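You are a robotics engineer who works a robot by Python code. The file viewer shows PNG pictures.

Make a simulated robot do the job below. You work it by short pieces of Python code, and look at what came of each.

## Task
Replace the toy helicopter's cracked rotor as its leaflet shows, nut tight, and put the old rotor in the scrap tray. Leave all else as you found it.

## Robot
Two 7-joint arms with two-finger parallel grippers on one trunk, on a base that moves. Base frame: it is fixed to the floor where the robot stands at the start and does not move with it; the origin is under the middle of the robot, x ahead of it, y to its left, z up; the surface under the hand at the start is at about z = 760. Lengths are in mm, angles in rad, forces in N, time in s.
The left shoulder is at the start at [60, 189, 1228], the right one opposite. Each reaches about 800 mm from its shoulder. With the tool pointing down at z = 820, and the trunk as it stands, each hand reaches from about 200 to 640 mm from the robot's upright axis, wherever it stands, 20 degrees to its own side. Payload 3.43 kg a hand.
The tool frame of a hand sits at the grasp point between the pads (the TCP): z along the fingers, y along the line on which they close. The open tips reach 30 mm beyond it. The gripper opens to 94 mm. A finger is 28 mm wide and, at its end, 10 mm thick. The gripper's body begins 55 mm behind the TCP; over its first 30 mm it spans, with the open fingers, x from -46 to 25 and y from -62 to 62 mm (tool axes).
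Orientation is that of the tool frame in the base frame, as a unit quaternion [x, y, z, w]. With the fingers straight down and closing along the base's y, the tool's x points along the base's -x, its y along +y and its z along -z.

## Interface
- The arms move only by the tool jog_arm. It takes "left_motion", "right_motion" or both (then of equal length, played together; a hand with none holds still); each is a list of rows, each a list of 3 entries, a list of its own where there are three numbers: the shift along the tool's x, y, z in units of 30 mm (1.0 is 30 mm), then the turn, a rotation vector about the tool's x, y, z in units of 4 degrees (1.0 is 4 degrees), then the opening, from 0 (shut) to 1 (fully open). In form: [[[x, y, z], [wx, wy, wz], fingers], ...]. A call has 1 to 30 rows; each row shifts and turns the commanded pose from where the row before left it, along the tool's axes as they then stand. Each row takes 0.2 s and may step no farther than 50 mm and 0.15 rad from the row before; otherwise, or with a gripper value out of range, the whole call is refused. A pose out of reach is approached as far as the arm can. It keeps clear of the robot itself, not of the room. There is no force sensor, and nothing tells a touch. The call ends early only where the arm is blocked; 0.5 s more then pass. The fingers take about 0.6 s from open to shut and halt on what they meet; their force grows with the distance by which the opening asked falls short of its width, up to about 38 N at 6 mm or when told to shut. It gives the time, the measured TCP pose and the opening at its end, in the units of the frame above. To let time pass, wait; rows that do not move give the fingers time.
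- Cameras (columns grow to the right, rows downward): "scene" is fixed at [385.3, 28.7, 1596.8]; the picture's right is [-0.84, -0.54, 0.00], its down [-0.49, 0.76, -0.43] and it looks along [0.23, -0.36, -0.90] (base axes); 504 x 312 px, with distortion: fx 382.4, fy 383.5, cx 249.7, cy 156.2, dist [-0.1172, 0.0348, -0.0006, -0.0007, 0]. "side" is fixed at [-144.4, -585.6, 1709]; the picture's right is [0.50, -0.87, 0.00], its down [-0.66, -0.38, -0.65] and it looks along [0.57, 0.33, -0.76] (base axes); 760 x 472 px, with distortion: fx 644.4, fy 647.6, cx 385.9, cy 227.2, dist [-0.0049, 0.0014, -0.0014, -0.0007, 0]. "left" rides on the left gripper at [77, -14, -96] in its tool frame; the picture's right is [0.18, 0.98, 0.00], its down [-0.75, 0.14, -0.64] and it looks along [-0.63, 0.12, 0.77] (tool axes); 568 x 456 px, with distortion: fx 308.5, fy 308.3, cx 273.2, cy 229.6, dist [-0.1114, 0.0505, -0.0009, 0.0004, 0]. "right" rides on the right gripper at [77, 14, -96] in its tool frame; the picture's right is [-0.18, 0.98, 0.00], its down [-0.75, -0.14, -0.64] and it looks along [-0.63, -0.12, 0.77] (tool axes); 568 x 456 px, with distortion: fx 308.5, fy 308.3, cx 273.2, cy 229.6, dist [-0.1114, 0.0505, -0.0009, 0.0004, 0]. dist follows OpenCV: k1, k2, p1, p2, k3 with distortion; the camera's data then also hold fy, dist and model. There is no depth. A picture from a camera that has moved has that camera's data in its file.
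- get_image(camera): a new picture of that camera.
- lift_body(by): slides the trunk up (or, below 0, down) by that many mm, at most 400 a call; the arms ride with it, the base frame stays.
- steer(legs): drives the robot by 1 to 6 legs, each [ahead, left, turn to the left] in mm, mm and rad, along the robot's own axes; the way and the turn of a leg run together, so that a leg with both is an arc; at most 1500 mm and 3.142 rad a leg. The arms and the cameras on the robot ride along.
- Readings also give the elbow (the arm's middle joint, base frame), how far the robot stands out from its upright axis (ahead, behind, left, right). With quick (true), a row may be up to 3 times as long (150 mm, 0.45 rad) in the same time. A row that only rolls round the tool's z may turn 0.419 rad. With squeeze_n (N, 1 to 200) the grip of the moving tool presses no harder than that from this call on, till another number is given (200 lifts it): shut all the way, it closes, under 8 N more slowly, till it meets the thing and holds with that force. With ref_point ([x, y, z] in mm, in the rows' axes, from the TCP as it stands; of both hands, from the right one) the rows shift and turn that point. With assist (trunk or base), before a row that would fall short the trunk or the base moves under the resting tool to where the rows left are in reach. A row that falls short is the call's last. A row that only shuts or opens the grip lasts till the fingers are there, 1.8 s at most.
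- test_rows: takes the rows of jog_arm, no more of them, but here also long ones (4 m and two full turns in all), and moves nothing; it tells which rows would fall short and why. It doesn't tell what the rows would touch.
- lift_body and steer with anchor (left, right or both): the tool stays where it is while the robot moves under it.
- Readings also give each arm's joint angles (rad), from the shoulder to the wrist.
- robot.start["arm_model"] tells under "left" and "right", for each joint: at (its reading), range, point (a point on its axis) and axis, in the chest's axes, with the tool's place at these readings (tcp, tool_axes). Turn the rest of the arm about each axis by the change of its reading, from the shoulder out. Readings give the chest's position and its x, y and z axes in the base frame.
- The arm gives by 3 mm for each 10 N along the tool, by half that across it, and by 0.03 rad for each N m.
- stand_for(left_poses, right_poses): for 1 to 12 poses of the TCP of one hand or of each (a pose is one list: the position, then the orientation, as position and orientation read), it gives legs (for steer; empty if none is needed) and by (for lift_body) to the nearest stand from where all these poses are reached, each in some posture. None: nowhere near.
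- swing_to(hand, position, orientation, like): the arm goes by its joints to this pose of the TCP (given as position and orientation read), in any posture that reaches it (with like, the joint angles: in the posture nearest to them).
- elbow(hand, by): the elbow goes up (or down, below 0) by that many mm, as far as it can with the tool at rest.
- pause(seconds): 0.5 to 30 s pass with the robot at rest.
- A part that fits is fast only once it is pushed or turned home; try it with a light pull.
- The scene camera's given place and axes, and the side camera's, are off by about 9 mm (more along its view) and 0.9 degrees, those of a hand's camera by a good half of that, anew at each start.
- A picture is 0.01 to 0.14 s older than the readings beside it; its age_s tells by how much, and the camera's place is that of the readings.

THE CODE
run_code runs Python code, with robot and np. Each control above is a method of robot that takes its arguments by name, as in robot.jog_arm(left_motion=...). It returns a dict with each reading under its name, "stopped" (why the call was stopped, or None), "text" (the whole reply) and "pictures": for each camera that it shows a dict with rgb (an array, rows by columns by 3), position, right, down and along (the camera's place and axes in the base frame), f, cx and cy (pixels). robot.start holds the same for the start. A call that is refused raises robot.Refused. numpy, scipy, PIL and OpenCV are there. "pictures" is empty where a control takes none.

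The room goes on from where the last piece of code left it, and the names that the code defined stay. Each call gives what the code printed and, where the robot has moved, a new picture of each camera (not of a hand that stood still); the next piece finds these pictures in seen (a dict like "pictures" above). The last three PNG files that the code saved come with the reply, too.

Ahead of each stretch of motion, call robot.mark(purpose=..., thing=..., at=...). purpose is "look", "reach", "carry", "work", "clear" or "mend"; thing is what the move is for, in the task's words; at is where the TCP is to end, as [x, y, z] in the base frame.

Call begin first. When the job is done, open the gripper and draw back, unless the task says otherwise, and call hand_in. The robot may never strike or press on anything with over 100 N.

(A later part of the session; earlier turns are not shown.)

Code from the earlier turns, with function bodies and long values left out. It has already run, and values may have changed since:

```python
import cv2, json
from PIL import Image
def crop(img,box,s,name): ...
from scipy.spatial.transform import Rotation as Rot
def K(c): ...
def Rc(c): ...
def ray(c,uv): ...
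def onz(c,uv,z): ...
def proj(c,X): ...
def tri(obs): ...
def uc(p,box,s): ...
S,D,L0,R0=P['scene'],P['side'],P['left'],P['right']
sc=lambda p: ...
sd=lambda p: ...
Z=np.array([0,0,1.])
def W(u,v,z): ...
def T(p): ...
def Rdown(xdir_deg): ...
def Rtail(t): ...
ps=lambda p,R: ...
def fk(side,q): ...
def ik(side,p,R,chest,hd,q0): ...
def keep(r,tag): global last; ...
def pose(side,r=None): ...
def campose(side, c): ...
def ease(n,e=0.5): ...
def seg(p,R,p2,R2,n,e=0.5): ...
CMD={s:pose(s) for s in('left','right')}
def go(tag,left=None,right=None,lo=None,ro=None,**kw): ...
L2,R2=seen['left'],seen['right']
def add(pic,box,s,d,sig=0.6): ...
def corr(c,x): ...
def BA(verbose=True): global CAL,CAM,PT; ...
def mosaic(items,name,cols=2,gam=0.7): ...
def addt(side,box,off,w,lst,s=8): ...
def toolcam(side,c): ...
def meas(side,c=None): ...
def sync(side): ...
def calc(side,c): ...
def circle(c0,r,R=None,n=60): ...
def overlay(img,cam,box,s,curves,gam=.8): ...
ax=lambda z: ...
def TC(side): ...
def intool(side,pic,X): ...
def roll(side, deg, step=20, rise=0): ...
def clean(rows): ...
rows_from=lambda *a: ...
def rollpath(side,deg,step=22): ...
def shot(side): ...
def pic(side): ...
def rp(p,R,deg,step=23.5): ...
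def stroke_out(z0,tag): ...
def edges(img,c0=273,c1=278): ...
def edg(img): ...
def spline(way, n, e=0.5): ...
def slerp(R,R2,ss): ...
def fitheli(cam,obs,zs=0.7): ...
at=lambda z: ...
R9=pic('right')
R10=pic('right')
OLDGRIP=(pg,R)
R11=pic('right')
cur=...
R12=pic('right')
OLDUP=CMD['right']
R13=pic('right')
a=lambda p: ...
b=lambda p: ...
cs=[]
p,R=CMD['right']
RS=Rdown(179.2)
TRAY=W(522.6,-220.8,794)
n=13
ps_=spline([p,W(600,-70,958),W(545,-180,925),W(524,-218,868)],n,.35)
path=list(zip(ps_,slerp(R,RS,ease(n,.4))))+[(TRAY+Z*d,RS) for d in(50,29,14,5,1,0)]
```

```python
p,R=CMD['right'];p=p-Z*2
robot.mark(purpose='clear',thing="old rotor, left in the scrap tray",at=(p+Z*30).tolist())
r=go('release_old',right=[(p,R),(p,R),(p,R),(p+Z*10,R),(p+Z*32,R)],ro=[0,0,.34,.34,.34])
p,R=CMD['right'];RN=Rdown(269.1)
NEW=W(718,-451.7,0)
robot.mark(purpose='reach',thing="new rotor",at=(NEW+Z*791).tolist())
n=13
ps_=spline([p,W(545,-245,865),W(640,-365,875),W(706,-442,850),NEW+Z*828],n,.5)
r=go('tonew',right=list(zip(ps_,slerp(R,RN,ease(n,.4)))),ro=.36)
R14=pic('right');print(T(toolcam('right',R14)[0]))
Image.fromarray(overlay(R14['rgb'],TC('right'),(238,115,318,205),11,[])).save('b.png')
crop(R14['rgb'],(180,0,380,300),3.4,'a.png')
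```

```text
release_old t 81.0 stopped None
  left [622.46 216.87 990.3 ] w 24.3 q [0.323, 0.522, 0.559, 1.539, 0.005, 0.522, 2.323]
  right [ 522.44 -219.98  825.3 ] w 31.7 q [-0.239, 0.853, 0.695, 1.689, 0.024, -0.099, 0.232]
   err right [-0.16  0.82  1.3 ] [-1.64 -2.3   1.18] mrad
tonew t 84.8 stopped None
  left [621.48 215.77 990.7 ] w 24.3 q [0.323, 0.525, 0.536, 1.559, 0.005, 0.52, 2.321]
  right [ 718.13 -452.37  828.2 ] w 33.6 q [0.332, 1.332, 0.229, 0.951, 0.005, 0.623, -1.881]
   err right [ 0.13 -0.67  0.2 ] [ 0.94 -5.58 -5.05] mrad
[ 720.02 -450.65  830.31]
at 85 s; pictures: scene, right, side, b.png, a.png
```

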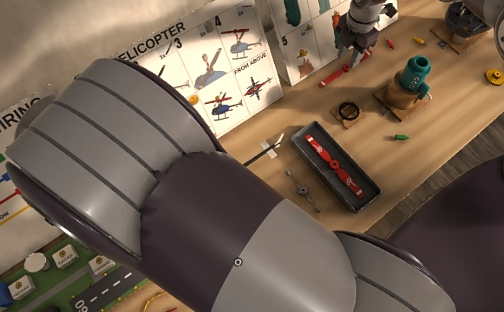

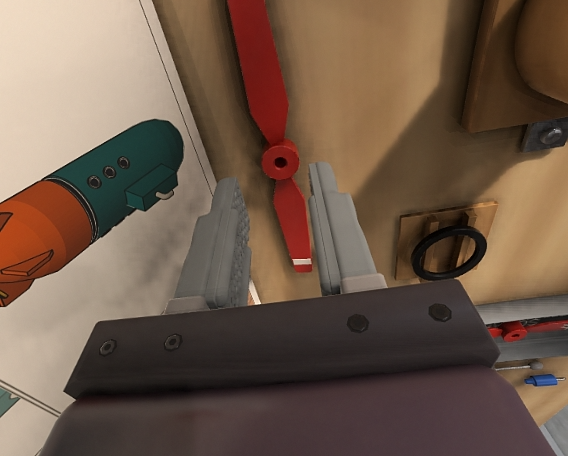

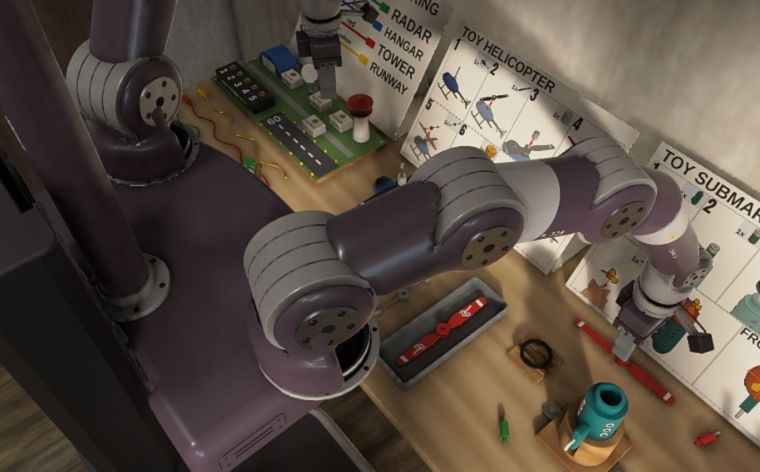

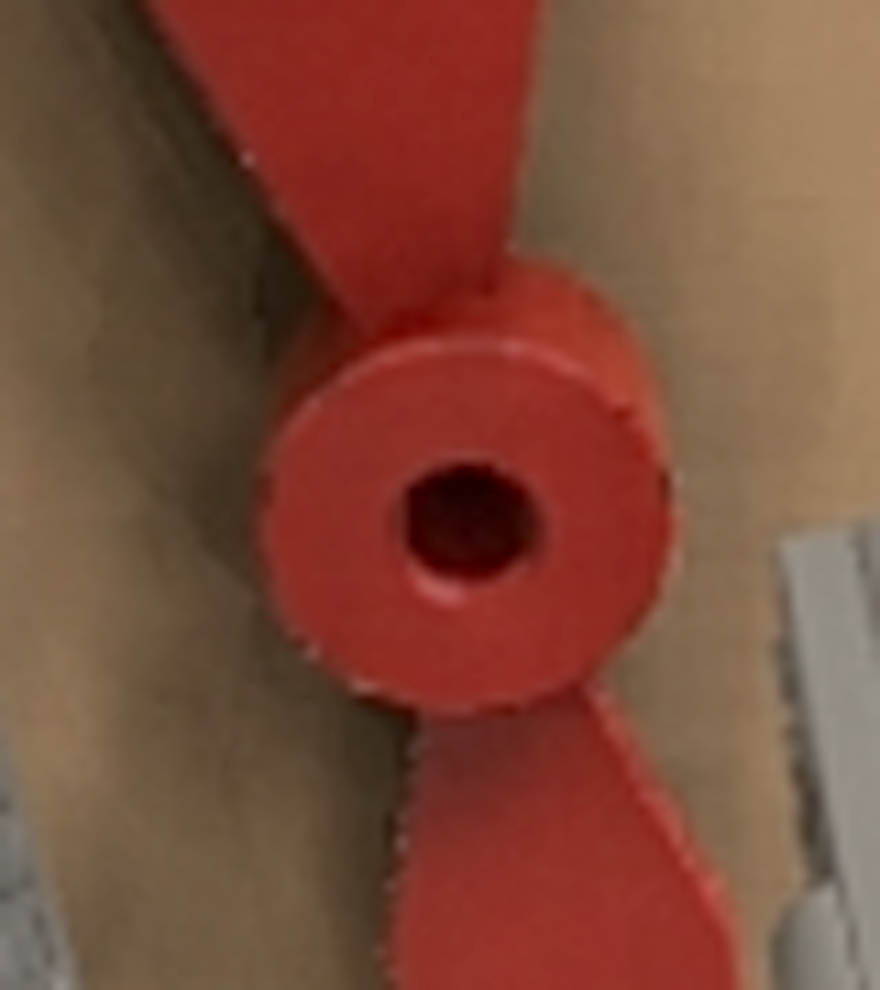

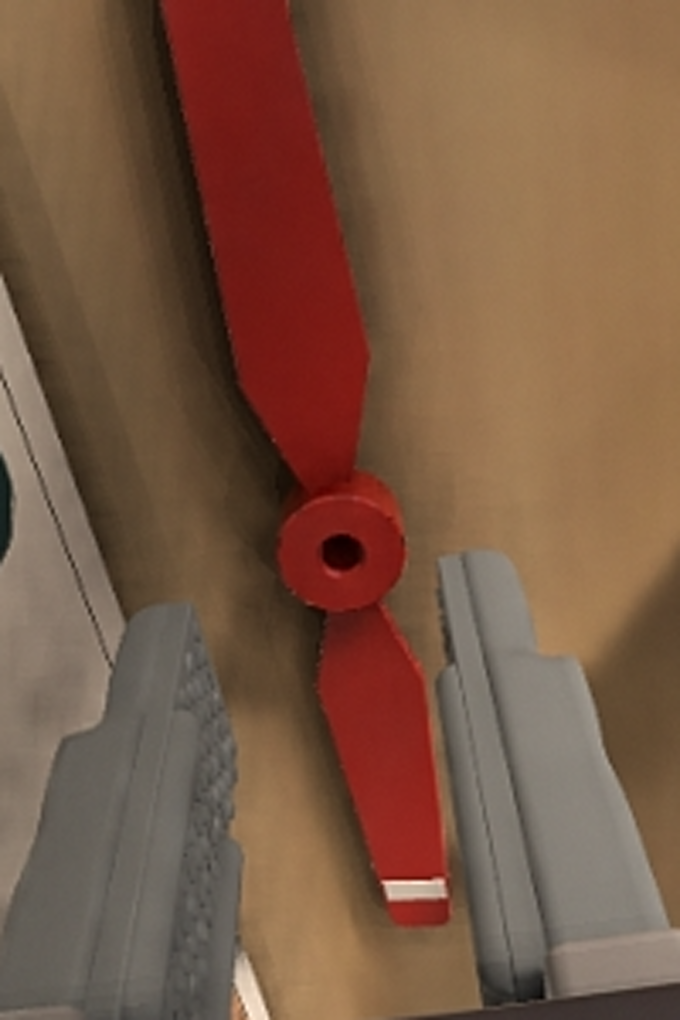

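```python
t=TC('right')
for z in(58,59,60,61):
    h=onz(t,uc((468,528),(238,115),11),z);e1=onz(t,uc((260,528),(238,115),11),z);e2=onz(t,uc((678,515),(238,115),11),z)
    s_=onz(t,uc((415,889),(180,0),3.4),z+5.5)
    print(z,h,np.linalg.norm(e1-e2).round(2),s_-h,np.degrees(np.arctan2((h-s_)[1],(h-s_)[0])).round(2))
h=onz(t,uc((426,556),(238,110),11),64);e1=onz(t,uc((222,556),(238,110),11),64);e2=onz(t,uc((634,545),(238,110),11),64);s_=onz(t,uc((669,877),(100,0),3.4),69.5)
print('old',h,np.linalg.norm(e1-e2),s_-h,np.degrees(np.arctan2((h-s_)[1],(h-s_)[0])))
```

```text
58 [ 2.67  2.72 58.  ] 21.42 [-86.24   1.41   5.5 ] -0.94
59 [ 2.16  2.65 59.  ] 21.55 [-86.76   1.42   5.5 ] -0.94
60 [ 1.65  2.58 60.  ] 21.69 [-87.27   1.43   5.5 ] -0.94
61 [ 1.14  2.51 61.  ] 21.83 [-87.78   1.44   5.5 ] -0.94
old [ 1.59  0.39 64.  ] 21.8015383210378 [-86.66  -0.13   5.5 ] 0.0885756289915691
at 85 s; pictures: none, as the robot has not moved
```

```python
p,R=CMD['right']
pg=p+R.apply([2.0,2.6,0])-Z*38.5;Rg=R*Rot.from_euler('z',-1.0,degrees=True)
r=go('newdown',right=seg(p,R,pg,Rg,5,1),ro=list(np.linspace(.36,.32,5)))
R15=pic('right');print(T(toolcam('right',R15)[0]))
Image.fromarray(np.hstack([overlay(x['rgb'],TC('right'),(238,160,318,250),7,cur) for x in(R11,R15)])).save('b.png')
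```

```text
newdown t 86.2 stopped None
  left [621.61 215.71 990.7 ] w 24.3 q [0.323, 0.525, 0.536, 1.559, 0.005, 0.52, 2.321]
  right [ 716.3  -453.78  790.6 ] w 30.6 q [0.337, 1.463, 0.206, 0.852, 0.0, 0.616, -1.906]
   err right [ 0.93 -0.12  1.1 ] [ 0.49 -2.79  1.91] mrad
[ 716.12 -454.07  790.19]
at 86 s; pictures: scene, right, side, b.png
```

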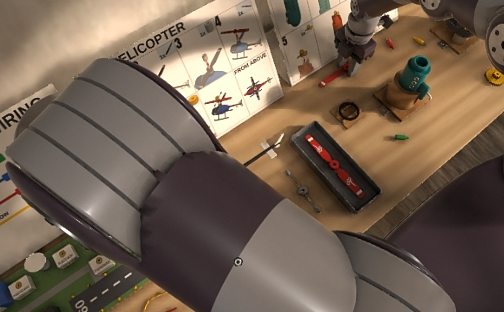

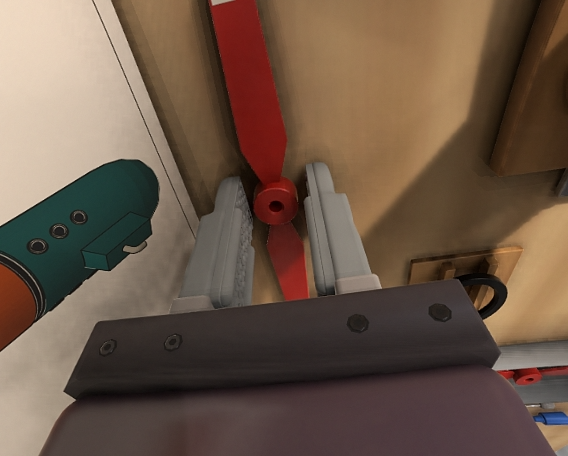

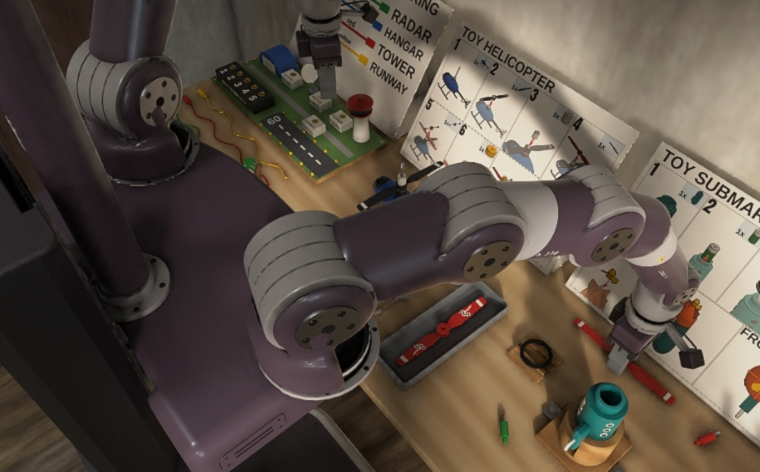

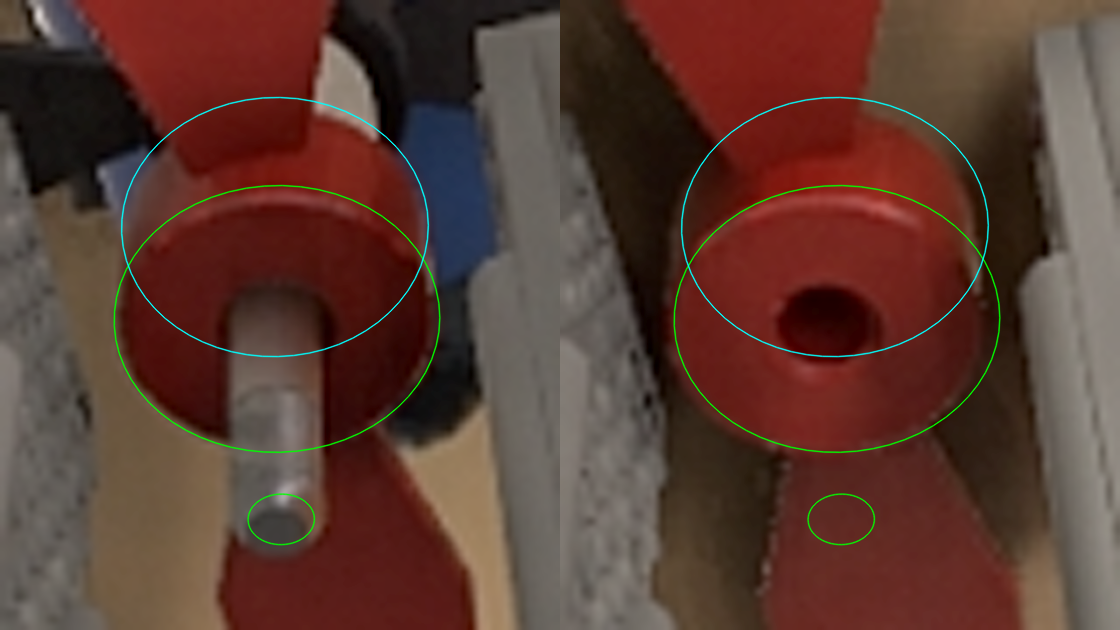

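```python
p,R=CMD['right']
robot.mark(purpose='carry',thing="new rotor, onto the mast",at=OLDGRIP[0].tolist())
n=16
ps_=spline([p+Z*14,p+Z*45+W(-5,5,0),W(680,-360,905),W(645,-200,955),W(638,-40,962),OLDUP[0]+Z*0],n,.7)
path=[(p,R),(p+Z*4,R),(p+Z*14,R)]+list(zip(ps_,slerp(R,OLDUP[1],ease(n,.5))))
print(max(np.linalg.norm(a[0]-b[0]) for a,b in zip(path,path[1:])))
r=go('newover',right=path,ro=0)
R16=pic('right');print(T(toolcam('right',R16)[0]))
Image.fromarray(np.hstack([overlay(x['rgb'],TC('right'),(238,150,318,240),7,cur) for x in(R13,R16)])).save('b.png')
Image.fromarray(np.vstack([overlay(x['rgb'],TC('right'),(130,90,440,190),3.8,[]) for x in(R13,R16)])).save('a.png')
```

```text
46.616273720602535
newover t 91.4 stopped None
  left [621.58 216.98 990.1 ] w 24.3 q [0.323, 0.525, 0.534, 1.559, 0.005, 0.52, 2.323]
  right [637.14  18.96 949.6 ] w 20.9 q [-0.66, 0.974, 0.274, 1.164, -0.003, 0.724, -0.859]
   err right [-0.72 -0.39 -2.4 ] [-0.76 -4.41  0.29] mrad
[637.54  19.42 949.64]
at 91 s; pictures: scene, right, side, b.png, a.png
```

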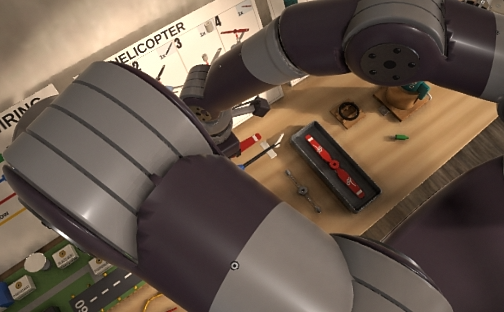

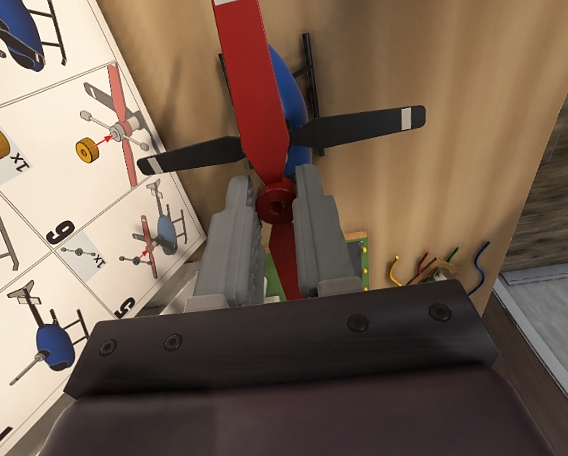

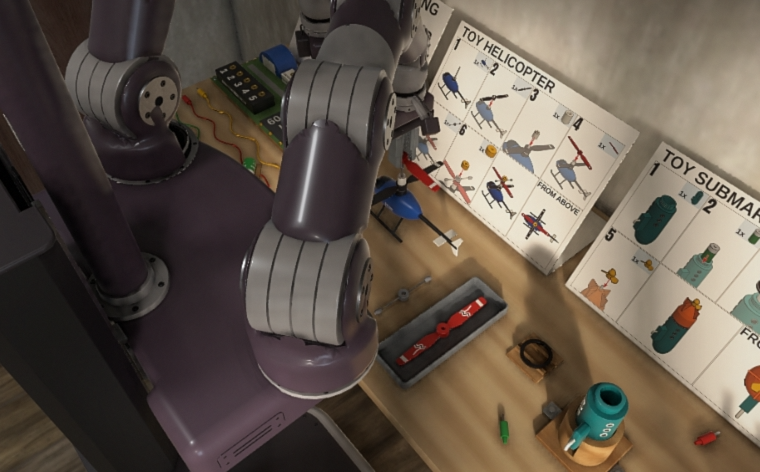

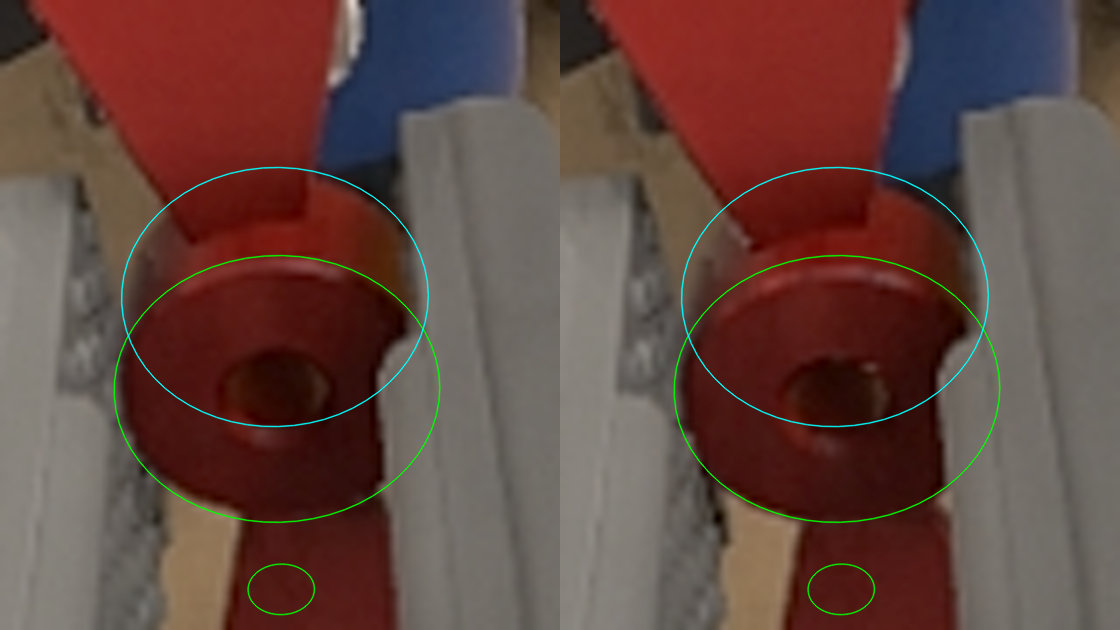

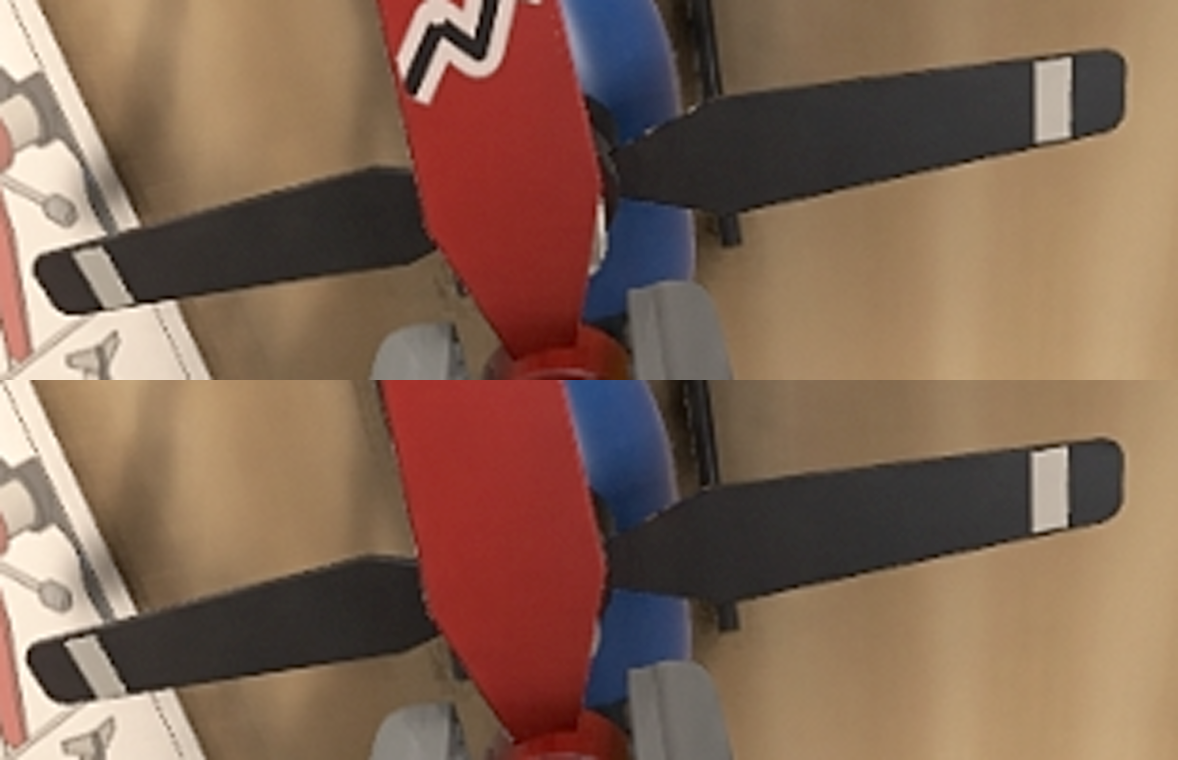

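```python
def patch_shift(imgA,pA,imgB,pB,h=(16,14),mode=cv2.MOTION_AFFINE):
    # position in B of the point pA of A
    s=4
    def get(img,p,k):
        g=cv2.cvtColor(img,cv2.COLOR_RGB2GRAY).astype(np.float32)
        M_=np.array([[1/s,0,p[0]-h[0]*k],[0,1/s,p[1]-h[1]*k]])
        return cv2.warpAffine(g,M_,(int(2*h[0]*k*s)+1,int(2*h[1]*k*s)+1),flags=cv2.INTER_CUBIC|cv2.WARP_INVERSE_MAP)
    A=get(imgA,pA,1);B_=get(imgB,pB,1.5)
    Wm=np.array([[1,0,h[0]*.5*s],[0,1,h[1]*.5*s]],np.float32)
    cc,Wm=cv2.findTransformECC(A,B_,Wm,mode,(3,200,1e-6),None,3)
    q=Wm@np.array([h[0]*s,h[1]*s,1])
    return np.array([pB[0]-h[0]*1.5+q[0]/s,pB[1]-h[1]*1.5+q[1]/s]),cc
bnA=np.array(uc((1053,100),(130,90),3.8));bfA=np.array(uc((104,278),(130,90),3.8))
def mast_from_stripes(t,a,b,Lsep=173.2):
    f=lambda z:np.linalg.norm(onz(t,a,z)-onz(t,b,z))-Lsep
    from scipy.optimize import brentq
    z=brentq(f,20,200);return (onz(t,a,z)+onz(t,b,z))/2
t=TC('right')
for nm,x,g1,g2 in[('R10',R10,(406,114),(157,159)),('R11',R11,(433,145),(134,196)),('R12',R12,(426,138),(140,189)),('R13',R13,bnA,bfA),('R16',R16,bnA+[-.8,2.5],bfA+[-2,2])]:
    a,c1=patch_shift(R13['rgb'],bnA,x['rgb'],np.array(g1,float),(9,13));b,c2=patch_shift(R13['rgb'],bfA,x['rgb'],np.array(g2,float),(10,7))
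    print(nm,a,b,round(c1,3),round(c2,3),mast_from_stripes(t,a,b),'camz',toolcam('right',x)[0][2].round(1))
hA=np.array(uc((277,397),(238,150),7))
h16,cc=patch_shift(R13['rgb'],hA,R16['rgb'],hA+[0,1],(12,22),cv2.MOTION_TRANSLATION);print(hA,h16,cc,onz(t,hA,20),onz(t,h16,20),onz(t,h16,19.5))
```

```text
R10 [406.01 114.2 ] [157.26 158.79] 0.992 0.989 [ 1.46  0.79 99.71] camz 955.4
R11 [432.19 145.37] [136.32 193.48] 0.984 0.987 [-0.04  0.32 55.85] camz 911.5
R12 [425.82 138.67] [142.84 188.81] 0.985 0.992 [-1.23  0.33 64.86] camz 920.4
R13 [406.74 115.95] [157.01 162.8 ] 1.0 1.0 [ 0.34  0.48 97.36] camz 953.5
R16 [405.94 118.41] [154.99 165.13] 0.992 0.992 [-0.3  -0.69 95.34] camz 949.6
[277.14 206.29] [277.   207.43] 0.984541699001518 [-0.2 -0.  20. ] [-0.84 -0.19 20.  ] [-0.49 -0.13 19.5 ]
at 91 s; pictures: none, as the robot has not moved
```

```python
def stripes(x,g1,g2):
    a,c1=patch_shift(R13['rgb'],bnA,x['rgb'],np.array(g1,float),(9,13));b,c2=patch_shift(R13['rgb'],bfA,x['rgb'],np.array(g2,float),(10,7))
    m=mast_from_stripes(TC('right'),a,b);print(a,b,round(c1,3),round(c2,3),m);return m
def guess(z): return proj(TC('right'),[[0,86.6,z],[0,-86.6,z]])
p,R=CMD['right'];p2=p+R.apply([0.3,-1.0,0])-Z*5.5
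r=go('newalign',right=seg(p,R,p2,R,3,1))
R17=pic('right');m=stripes(R17,*guess(90))
print(patch_shift(R13['rgb'],hA,R17['rgb'],hA+[0,1],(12,22),cv2.MOTION_TRANSLATION))
```

```text
newalign t 92.3 stopped None
  left [621.55 216.75 990.2 ] w 24.3 q [0.323, 0.525, 0.534, 1.559, 0.005, 0.52, 2.323]
  right [638.67  18.56 947.4 ] w 20.9 q [-0.658, 0.986, 0.272, 1.155, -0.003, 0.723, -0.86]
   err right [-0.18 -0.44  0.9 ] [-1.19 -1.61  0.29] mrad
[410.31 120.8 ] [155.89 167.88] 0.99 0.994 [-0.87  0.91 91.75]
(array([277.  , 207.48]), 0.9813387784962347)
at 92 s; pictures: scene, right, side
```

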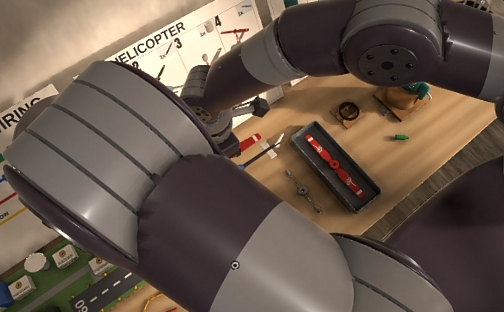

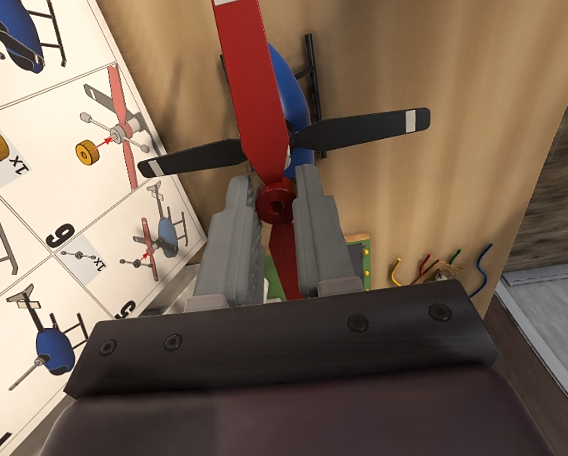

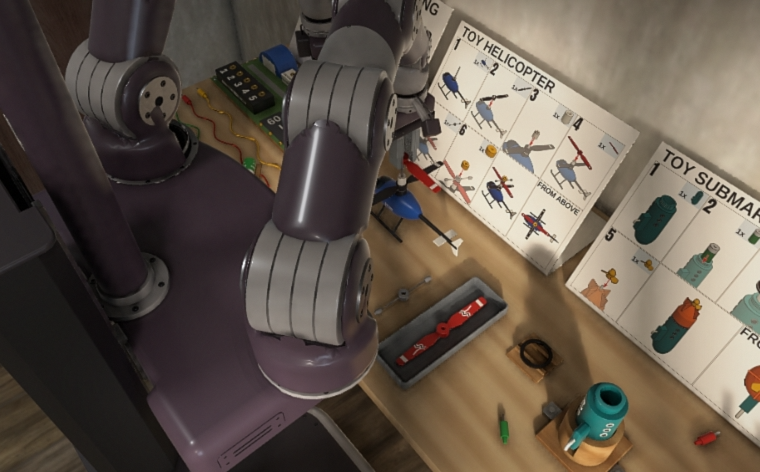

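```python
p,R=CMD['right'];p2=p+R.apply([-0.1,0.4,0])
r=go('newenter',right=[(p2-Z*d,R) for d in(2,4,6,8,10,12)])
R18=pic('right');m=stripes(R18,*guess(80))
print(patch_shift(R13['rgb'],hA,R18['rgb'],hA+[0,1],(12,22),cv2.MOTION_TRANSLATION))
Image.fromarray(np.hstack([overlay(x['rgb'],TC('right'),(238,150,318,240),7,[],.6) for x in(R17,R18)])).save('b.png')
```

```text
newenter t 93.8 stopped None
  left [621.26 215.8  990.2 ] w 24.3 q [0.323, 0.531, 0.534, 1.555, 0.005, 0.522, 2.323]
  right [640.07  18.22 941.7 ] w 20.9 q [-0.658, 1.014, 0.269, 1.133, -0.005, 0.728, -0.859]
   err right [ 1.62 -0.9   7.2 ] [-2.37 -3.22  0.29] mrad
Traceback (most recent call last):
  File "code57", line 4, in <module>
    R18=pic('right');m=stripes(R18,*guess(80))
                       ~~~~~~~^^^^^^^^^^^^^^^^
  File "code56", line 3, in stripes
    a,c1=patch_shift(R13['rgb'],bnA,x['rgb'],np.array(g1,float),(9,13));b,c2=patch_shift(R13['rgb'],bfA,x['rgb'],np.array(g2,float),(10,7))
                                                                             ~~~~~~~~~~~^^^^^^^^^^^^^^^^^^^^^^^^^^^^^^^^^^^^^^^^^^^^^^^^^^^
  File "code55", line 11, in patch_shift
    cc,Wm=cv2.findTransformECC(A,B_,Wm,mode,(3,200,1e-6),None,3)
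          ~~~~~~~~~~~~~~~~~~~~^^^^^^^^^^^^^^^^^^^^^^^^^^^^^^^^^^
cv2.error: OpenCV(4.12.0) /io/opencv/modules/video/src/ecc.cpp:589: error: (-7:Iterations do not converge) The algorithm stopped before its convergence. The correlation is going to be minimized. Images may be uncorrelated or non-overlapped in function 'findTransformECC'
at 94 s; pictures: scene, right, side
```

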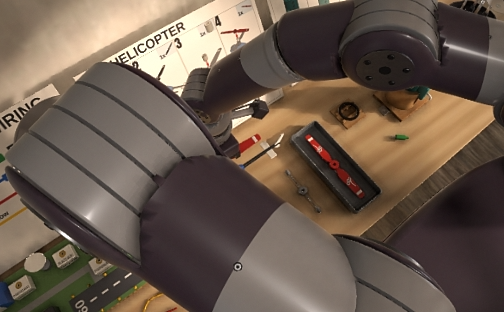

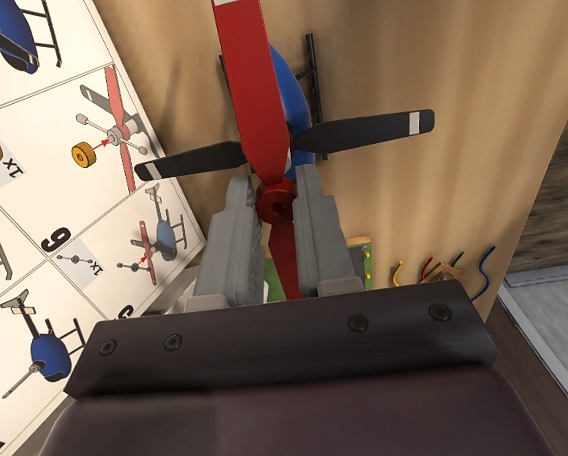

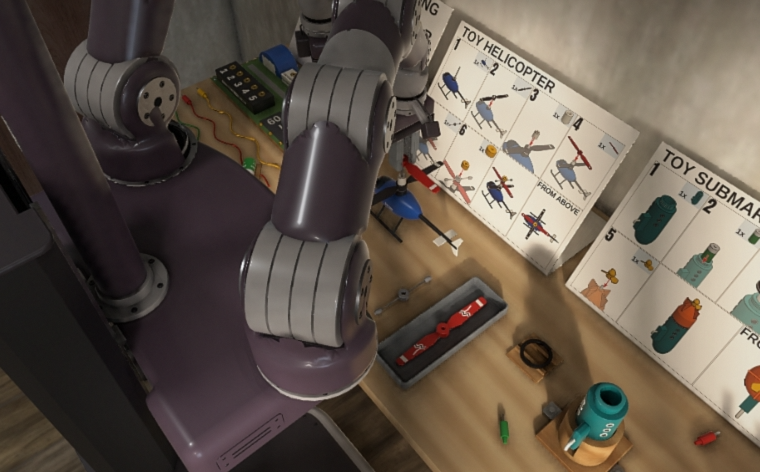

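```python
m=stripes(R18,np.array([414.5,123]),np.array([152,171]))
print(patch_shift(R13['rgb'],hA,R18['rgb'],hA+[0,1],(12,22),cv2.MOTION_TRANSLATION))
print(T(toolcam('right',R18)[0]))
Image.fromarray(np.hstack([overlay(x['rgb'],TC('right'),(238,130,318,240),7,[],.5) for x in(R17,R18)])).save('b.png')
```

```text
[414.01 122.78] [153.26 170.78] 0.989 0.991 [-0.05  1.14 86.04]
(array([276.78, 208.07]), 0.9509290366733062)
[639.41  19.75 942.81]
at 94 s; pictures: b.png
```

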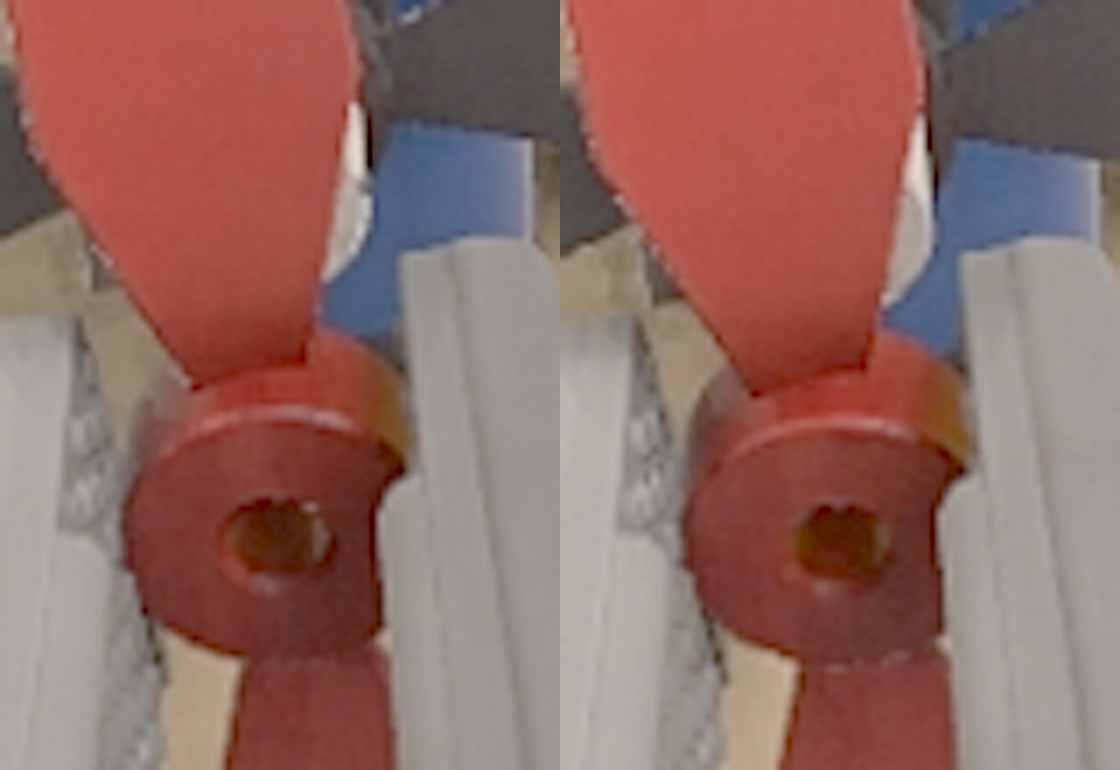

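```python
Image.fromarray(np.vstack([overlay(x['rgb'],TC('right'),(200,0,280,22),13,[],1) for x in(R11,R13,R17,R18)])).save('a.png')
def subedge(prof,lo):
    g=np.abs(np.gradient(cv2.resize(prof[:,None].astype(np.float32),(1,len(prof)*10),interpolation=cv2.INTER_CUBIC)[:,0]));i=g.argmax();a=max(i-15,0);w=g[a:i+16]**2
    return lo+((np.arange(a,a+len(w))+.5)/10-.5)@w/w.sum()
for nm,x in dict(R11=R11,R12=R12,R13=R13,R15=R15,R16=R16,R17=R17,R18=R18).items():
    im=x['rgb'].astype(float)
    e=[subedge(im[0:12,c,2],0) for c in(219,222,225)]
    red=im[...,0]-im[...,1]
    print(nm,np.array(e),[ (round(subedge(red[y,200:232],200),2),round(subedge(red[y,245:280],245),2)) for y in(15,25)])
```

```text
R11 [4.53 3.62 2.84] [(np.float64(212.26), np.float64(258.99)), (np.float64(214.79), np.float64(261.14))]
R12 [3.54 2.78 2.07] [(np.float64(212.65), np.float64(258.99)), (np.float64(214.74), np.float64(261.26))]
R13 [3.54 2.77 2.06] [(np.float64(212.7), np.float64(259.0)), (np.float64(214.75), np.float64(261.15))]
R15 [3.39 2.52 1.77] [(np.float64(211.76), np.float64(258.23)), (np.float64(213.79), np.float64(260.84))]
R16 [4.25 3.45 2.62] [(np.float64(214.34), np.float64(261.05)), (np.float64(216.71), np.float64(263.25))]
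R17 [4.23 3.46 2.6 ] [(np.float64(214.67), np.float64(261.05)), (np.float64(216.7), np.float64(263.31))]
R18 [4.5  3.56 2.73] [(np.float64(214.25), np.float64(262.25)), (np.float64(216.19), np.float64(264.7))]
at 94 s; pictures: a.png
```

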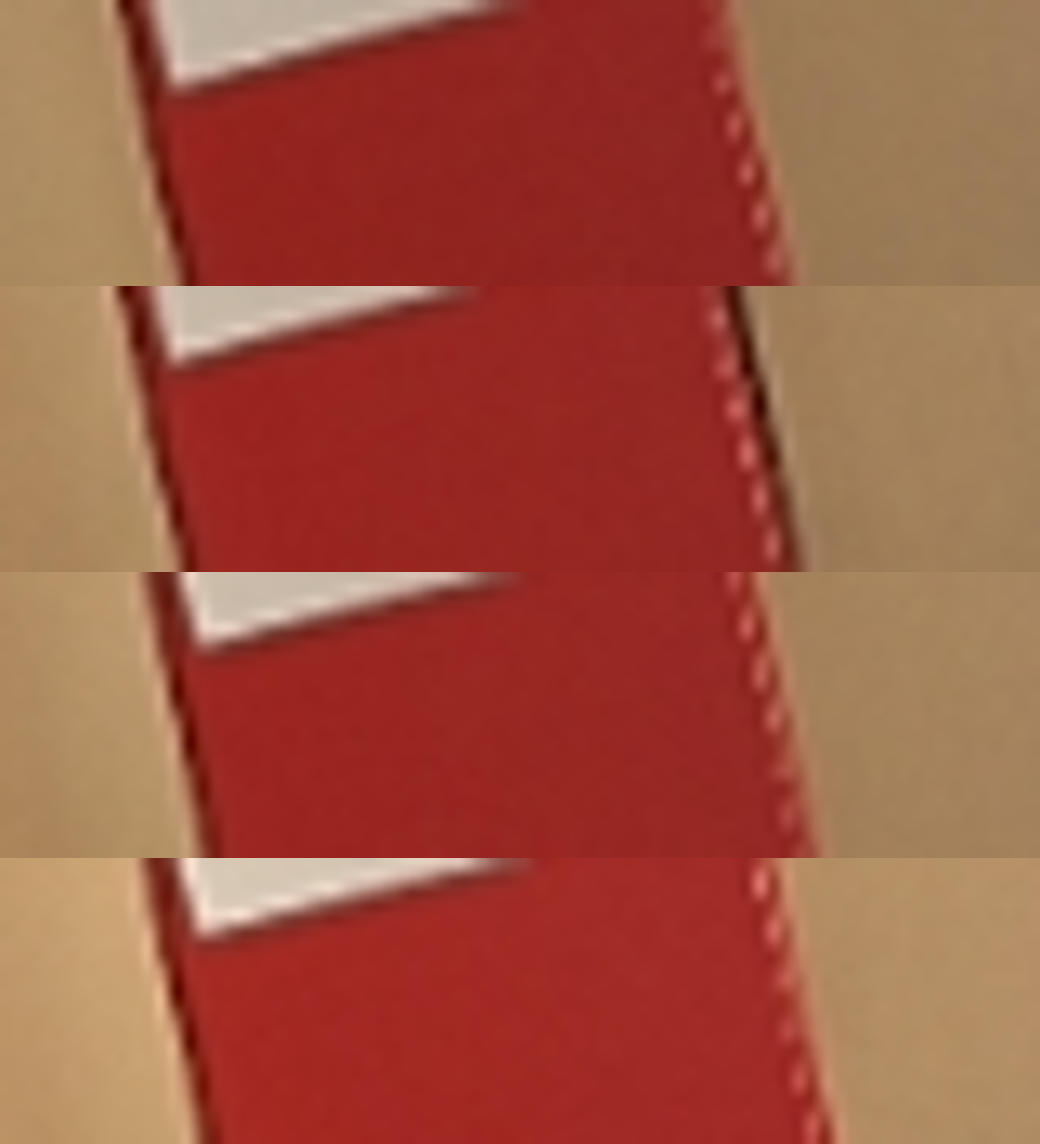

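```python
robot.mark(purpose='mend',thing="new rotor, line it up with the mast again",at=(CMD['right'][0]+Z*9).tolist())
p,R=CMD['right'];p2=p+Z*9+R.apply([0.1,0.3,0])
r=go('newlift',right=[(p+Z*4,R),(p+Z*8,R),(p2,R)])
R19=pic('right');m=stripes(R19,np.array([412.5,122]),np.array([154,170]))
def inhand(x):
    im=x['rgb'].astype(float);red=im[...,0]-im[...,1]
    print('hub',patch_shift(R13['rgb'],hA,x['rgb'],hA+[0,1],(12,22),cv2.MOTION_TRANSLATION)[0],np.array([subedge(im[0:12,c,2],0) for c in(219,222,225)]),np.array([(subedge(red[y,200:232],200),subedge(red[y,245:280],245)) for y in(15,25)]).ravel())
inhand(R19);print(T(toolcam('right',R19)[0]))
```

```text
newlift t 94.8 stopped None
  left [621.98 216.17 990.2 ] w 24.3 q [0.323, 0.525, 0.534, 1.559, 0.005, 0.522, 2.323]
  right [638.32  18.64 944.5 ] w 20.9 q [-0.658, 0.993, 0.274, 1.15, -0.003, 0.721, -0.859]
   err right [ 0.17 -0.39  1.  ] [-0.76 -4.41  0.29] mrad
[410.56 121.74] [153.83 169.15] 0.993 0.99 [-0.51  0.23 89.47]
hub [276.59 208.02] [4.53 3.58 2.82] [214.23 262.67 216.13 264.79]
[638.98  19.18 945.92]
at 95 s; pictures: scene, right, side
```

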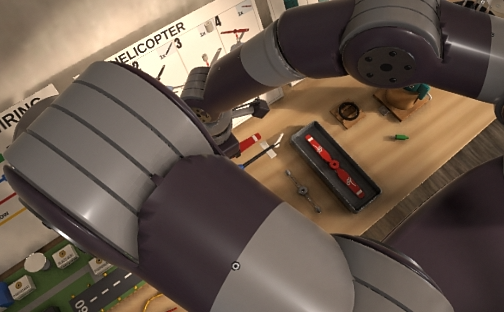

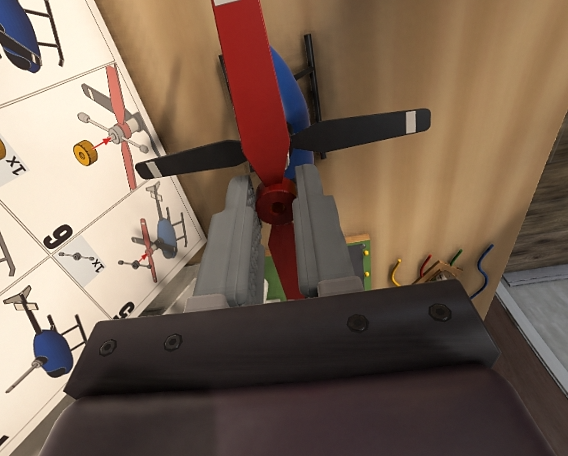

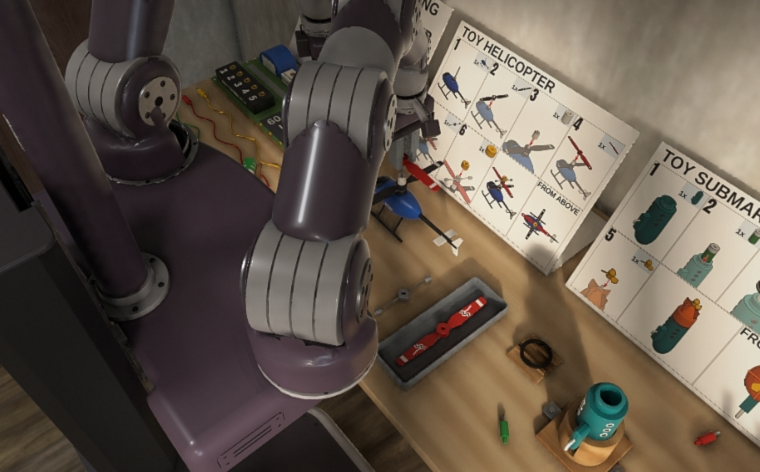

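```python
from scipy.ndimage import map_coordinates, gaussian_filter
def redness(img):
    a=img.astype(float);s=a.sum(2)+30
    return (a[...,0]-a[...,1])/s
def row_edge(img,y,x0,x1):
    pr=gaussian_filter(redness(img)[y-1:y+2,x0:x1].mean(0),0.5)
    return subedge(pr,x0)
pts_e=[]
for y in (14,24,34,50,70,90,105,120):
    xl=214+ (y-14)*(241-214)/(141-14); xr=261+(y-14)*(288-261)/(138-14)
    pts_e+=[(y,int(xl)-7,int(xl)+8),(y,int(xr)-7,int(xr)+8)]
pts_e+=[(160,243,259),(168,249,264),(160,279,292),(168,277,290),(228,265,278),(234,264,276),(256,265,280),(268,268,283),(280,273,288),(292,278,292)]
E={nm:np.array([row_edge(x['rgb'],*e) for e in pts_e]) for nm,x in dict(R13=R13,R15=R15,R16=R16,R17=R17,R18=R18,R19=R19).items()}
for e,*v in zip(pts_e,*E.values()): print(e[0],np.array(v),round(v[-1]-v[-3],2))
Image.fromarray(np.hstack([overlay(x['rgb'],TC('right'),(205,0,315,305),3.4,[],.7) for x in(R13,R17,R19)])).save('a.png')
```

```text
14 [211.63 210.09 213.65 213.64 213.49 213.53] -0.11
14 [259.59 258.73 259.95 259.94 261.79 261.89] 1.95
24 [214.22 214.   215.75 215.77 215.52 215.49] -0.29
24 [261.61 260.02 262.71 262.72 262.96 264.18] 1.46
34 [216.44 215.82 218.16 218.16 217.87 217.8 ] -0.36
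34 [263.92 262.75 264.99 264.98 265.95 266.04] 1.05
50 [219.62 217.35 221.38 221.41 221.3  221.29] -0.12
50 [267.03 266.04 268.82 268.84 269.18 269.22] 0.38
70 [224.28 223.61 225.19 225.91 225.69 225.27] -0.64
70 [271.94 270.95 273.11 273.08 274.05 274.19] 1.11
90 [228.45 226.27 228.8  229.72 228.76 228.04] -1.68
90 [276.18 275.36 277.94 277.76 278.19 278.8 ] 1.05
105 [233.89 230.87 232.77 232.75 232.44 232.35] -0.4
105 [279.87 278.84 280.94 280.9  281.41 281.69] 0.79
120 [235.36 234.72 235.89 236.   235.75 235.66] -0.34
120 [285.62 282.33 286.27 286.27 285.11 285.13] -1.14
160 [248.22 245.09 247.87 248.23 248.11 247.82] -0.41
168 [254.13 249.79 253.86 253.79 252.99 252.3 ] -1.49
160 [284.23 283.29 284.99 285.06 285.77 285.92] 0.87
168 [283.24 281.68 284.02 283.71 284.31 284.23] 0.52
228 [271.45 270.32 271.41 271.41 271.23 271.13] -0.27
234 [270.42 268.95 270.41 270.41 269.79 269.58] -0.82
256 [272.62 269.95 271.68 271.7  271.6  271.66] -0.03
268 [276.9  274.06 275.64 275.64 275.83 275.79] 0.16
280 [281.05 277.86 279.77 279.79 279.98 279.94] 0.15
292 [285.24 282.06 283.89 283.86 284.04 284.  ] 0.14
at 95 s; pictures: a.png
```

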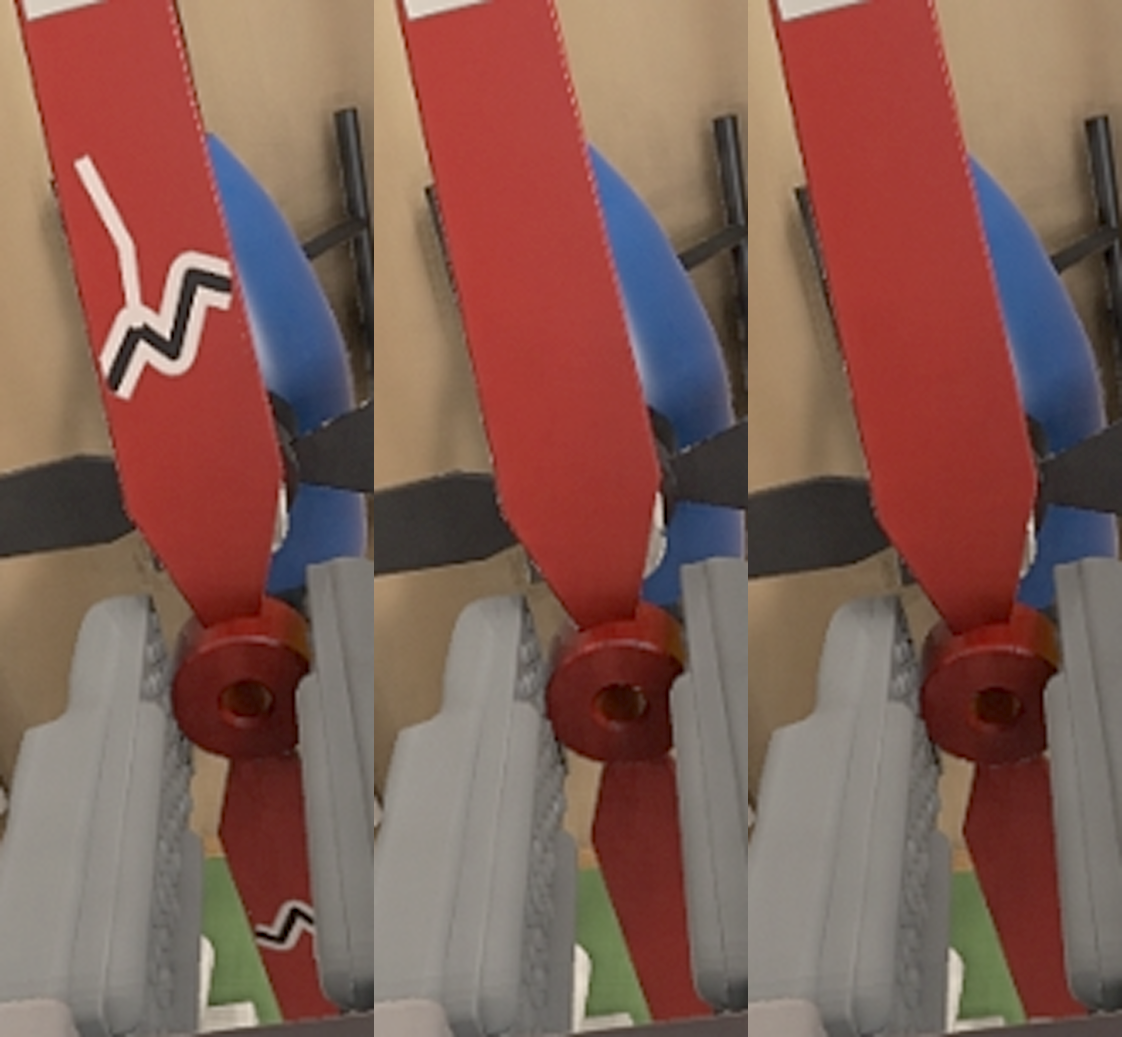

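```python
TILT=2.7
HUBB=np.array([-0.1,-0.2,30.5])
p,R=CMD['right'];piv=p+R.apply(HUBB)
R2_=R*Rot.from_euler('y',-TILT,degrees=True)
piv2=piv+R.apply([-0.5,-0.1,0])
path=[]
for s in ease(3,.5):
    Rk=R*Rot.from_euler('y',-TILT*s,degrees=True);path.append((piv+(piv2-piv)*s-Rk.apply(HUBB),Rk))
r=go('level',right=path)
R20=pic('right')
m=stripes(R20,np.array([410.5,108]),np.array([153,155]))
inhand(R20)
```

```text
level t 95.9 stopped None
  left [621.88 216.13 990.1 ] w 24.3 q [0.323, 0.525, 0.534, 1.559, 0.005, 0.52, 2.323]
  right [638.64  17.48 945.3 ] w 20.9 q [-0.641, 0.963, 0.293, 1.183, 0.058, 0.672, -0.923]
   err right [ 0.43 -0.61  1.84] [-2.65  1.82  0.33] mrad
Traceback (most recent call last):
  File "code62", line 12, in <module>
    m=stripes(R20,np.array([410.5,108]),np.array([153,155]))
  File "code56", line 3, in stripes
    a,c1=patch_shift(R13['rgb'],bnA,x['rgb'],np.array(g1,float),(9,13));b,c2=patch_shift(R13['rgb'],bfA,x['rgb'],np.array(g2,float),(10,7))
                                                                             ~~~~~~~~~~~^^^^^^^^^^^^^^^^^^^^^^^^^^^^^^^^^^^^^^^^^^^^^^^^^^^
  File "code55", line 11, in patch_shift
    cc,Wm=cv2.findTransformECC(A,B_,Wm,mode,(3,200,1e-6),None,3)
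          ~~~~~~~~~~~~~~~~~~~~^^^^^^^^^^^^^^^^^^^^^^^^^^^^^^^^^^
cv2.error: OpenCV(4.12.0) /io/opencv/modules/video/src/ecc.cpp:589: error: (-7:Iterations do not converge) The algorithm stopped before its convergence. The correlation is going to be minimized. Images may be uncorrelated or non-overlapped in function 'findTransformECC'
at 96 s; pictures: scene, side
```

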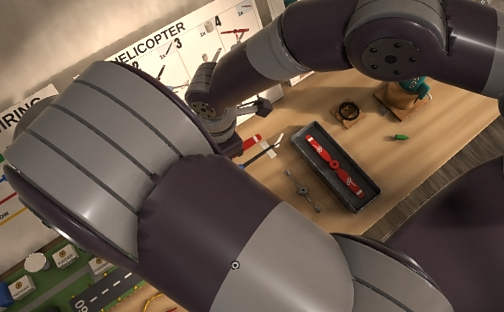

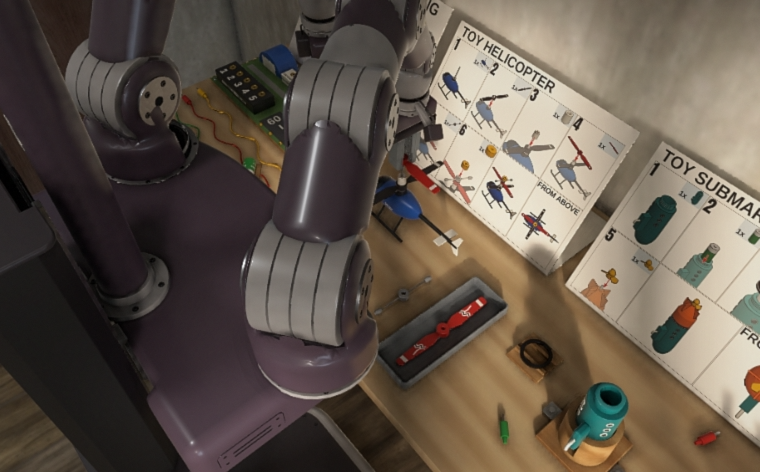

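```python
def leancam(tilt):
    # camera in a frame at the TCP that is level (tool frame with the lean taken out)
    t=dict(TC('right'));Q=Rot.from_euler('y',-tilt,degrees=True)
    for k in('position','right','down','along'): t[k]=Q.apply(t[k])
    return t,Q
def stripes2(x,zg,tilt,ref=None):
    t,Q=leancam(tilt);hb=Q.apply(HUBB)
    g=proj(t,[[hb[0],86.6,zg],[hb[0],-86.6,zg]])
    a,c1=patch_shift(R13['rgb'],bnA,x['rgb'],g[0],(9,13));b,c2=patch_shift(R13['rgb'],bfA,x['rgb'],g[1],(10,7))
    m=mast_from_stripes(t,a,b);print(g.ravel(),a,b,round(c1,3),round(c2,3),'raw',m,'tip-hub',m-[0.25,0.65,56.15]-hb);return m
m=stripes2(R20,89.5,TILT)
crop(R20['rgb'],(120,0,450,300),3.5,'a.png')
```

```text
[410.49 117.83 151.27 164.44] [408.26 117.93] [151.11 166.45] 0.988 0.991 raw [-2.49 -1.16 90.15] tip-hub [-1.21 -1.61  3.54]
at 96 s; pictures: a.png
```

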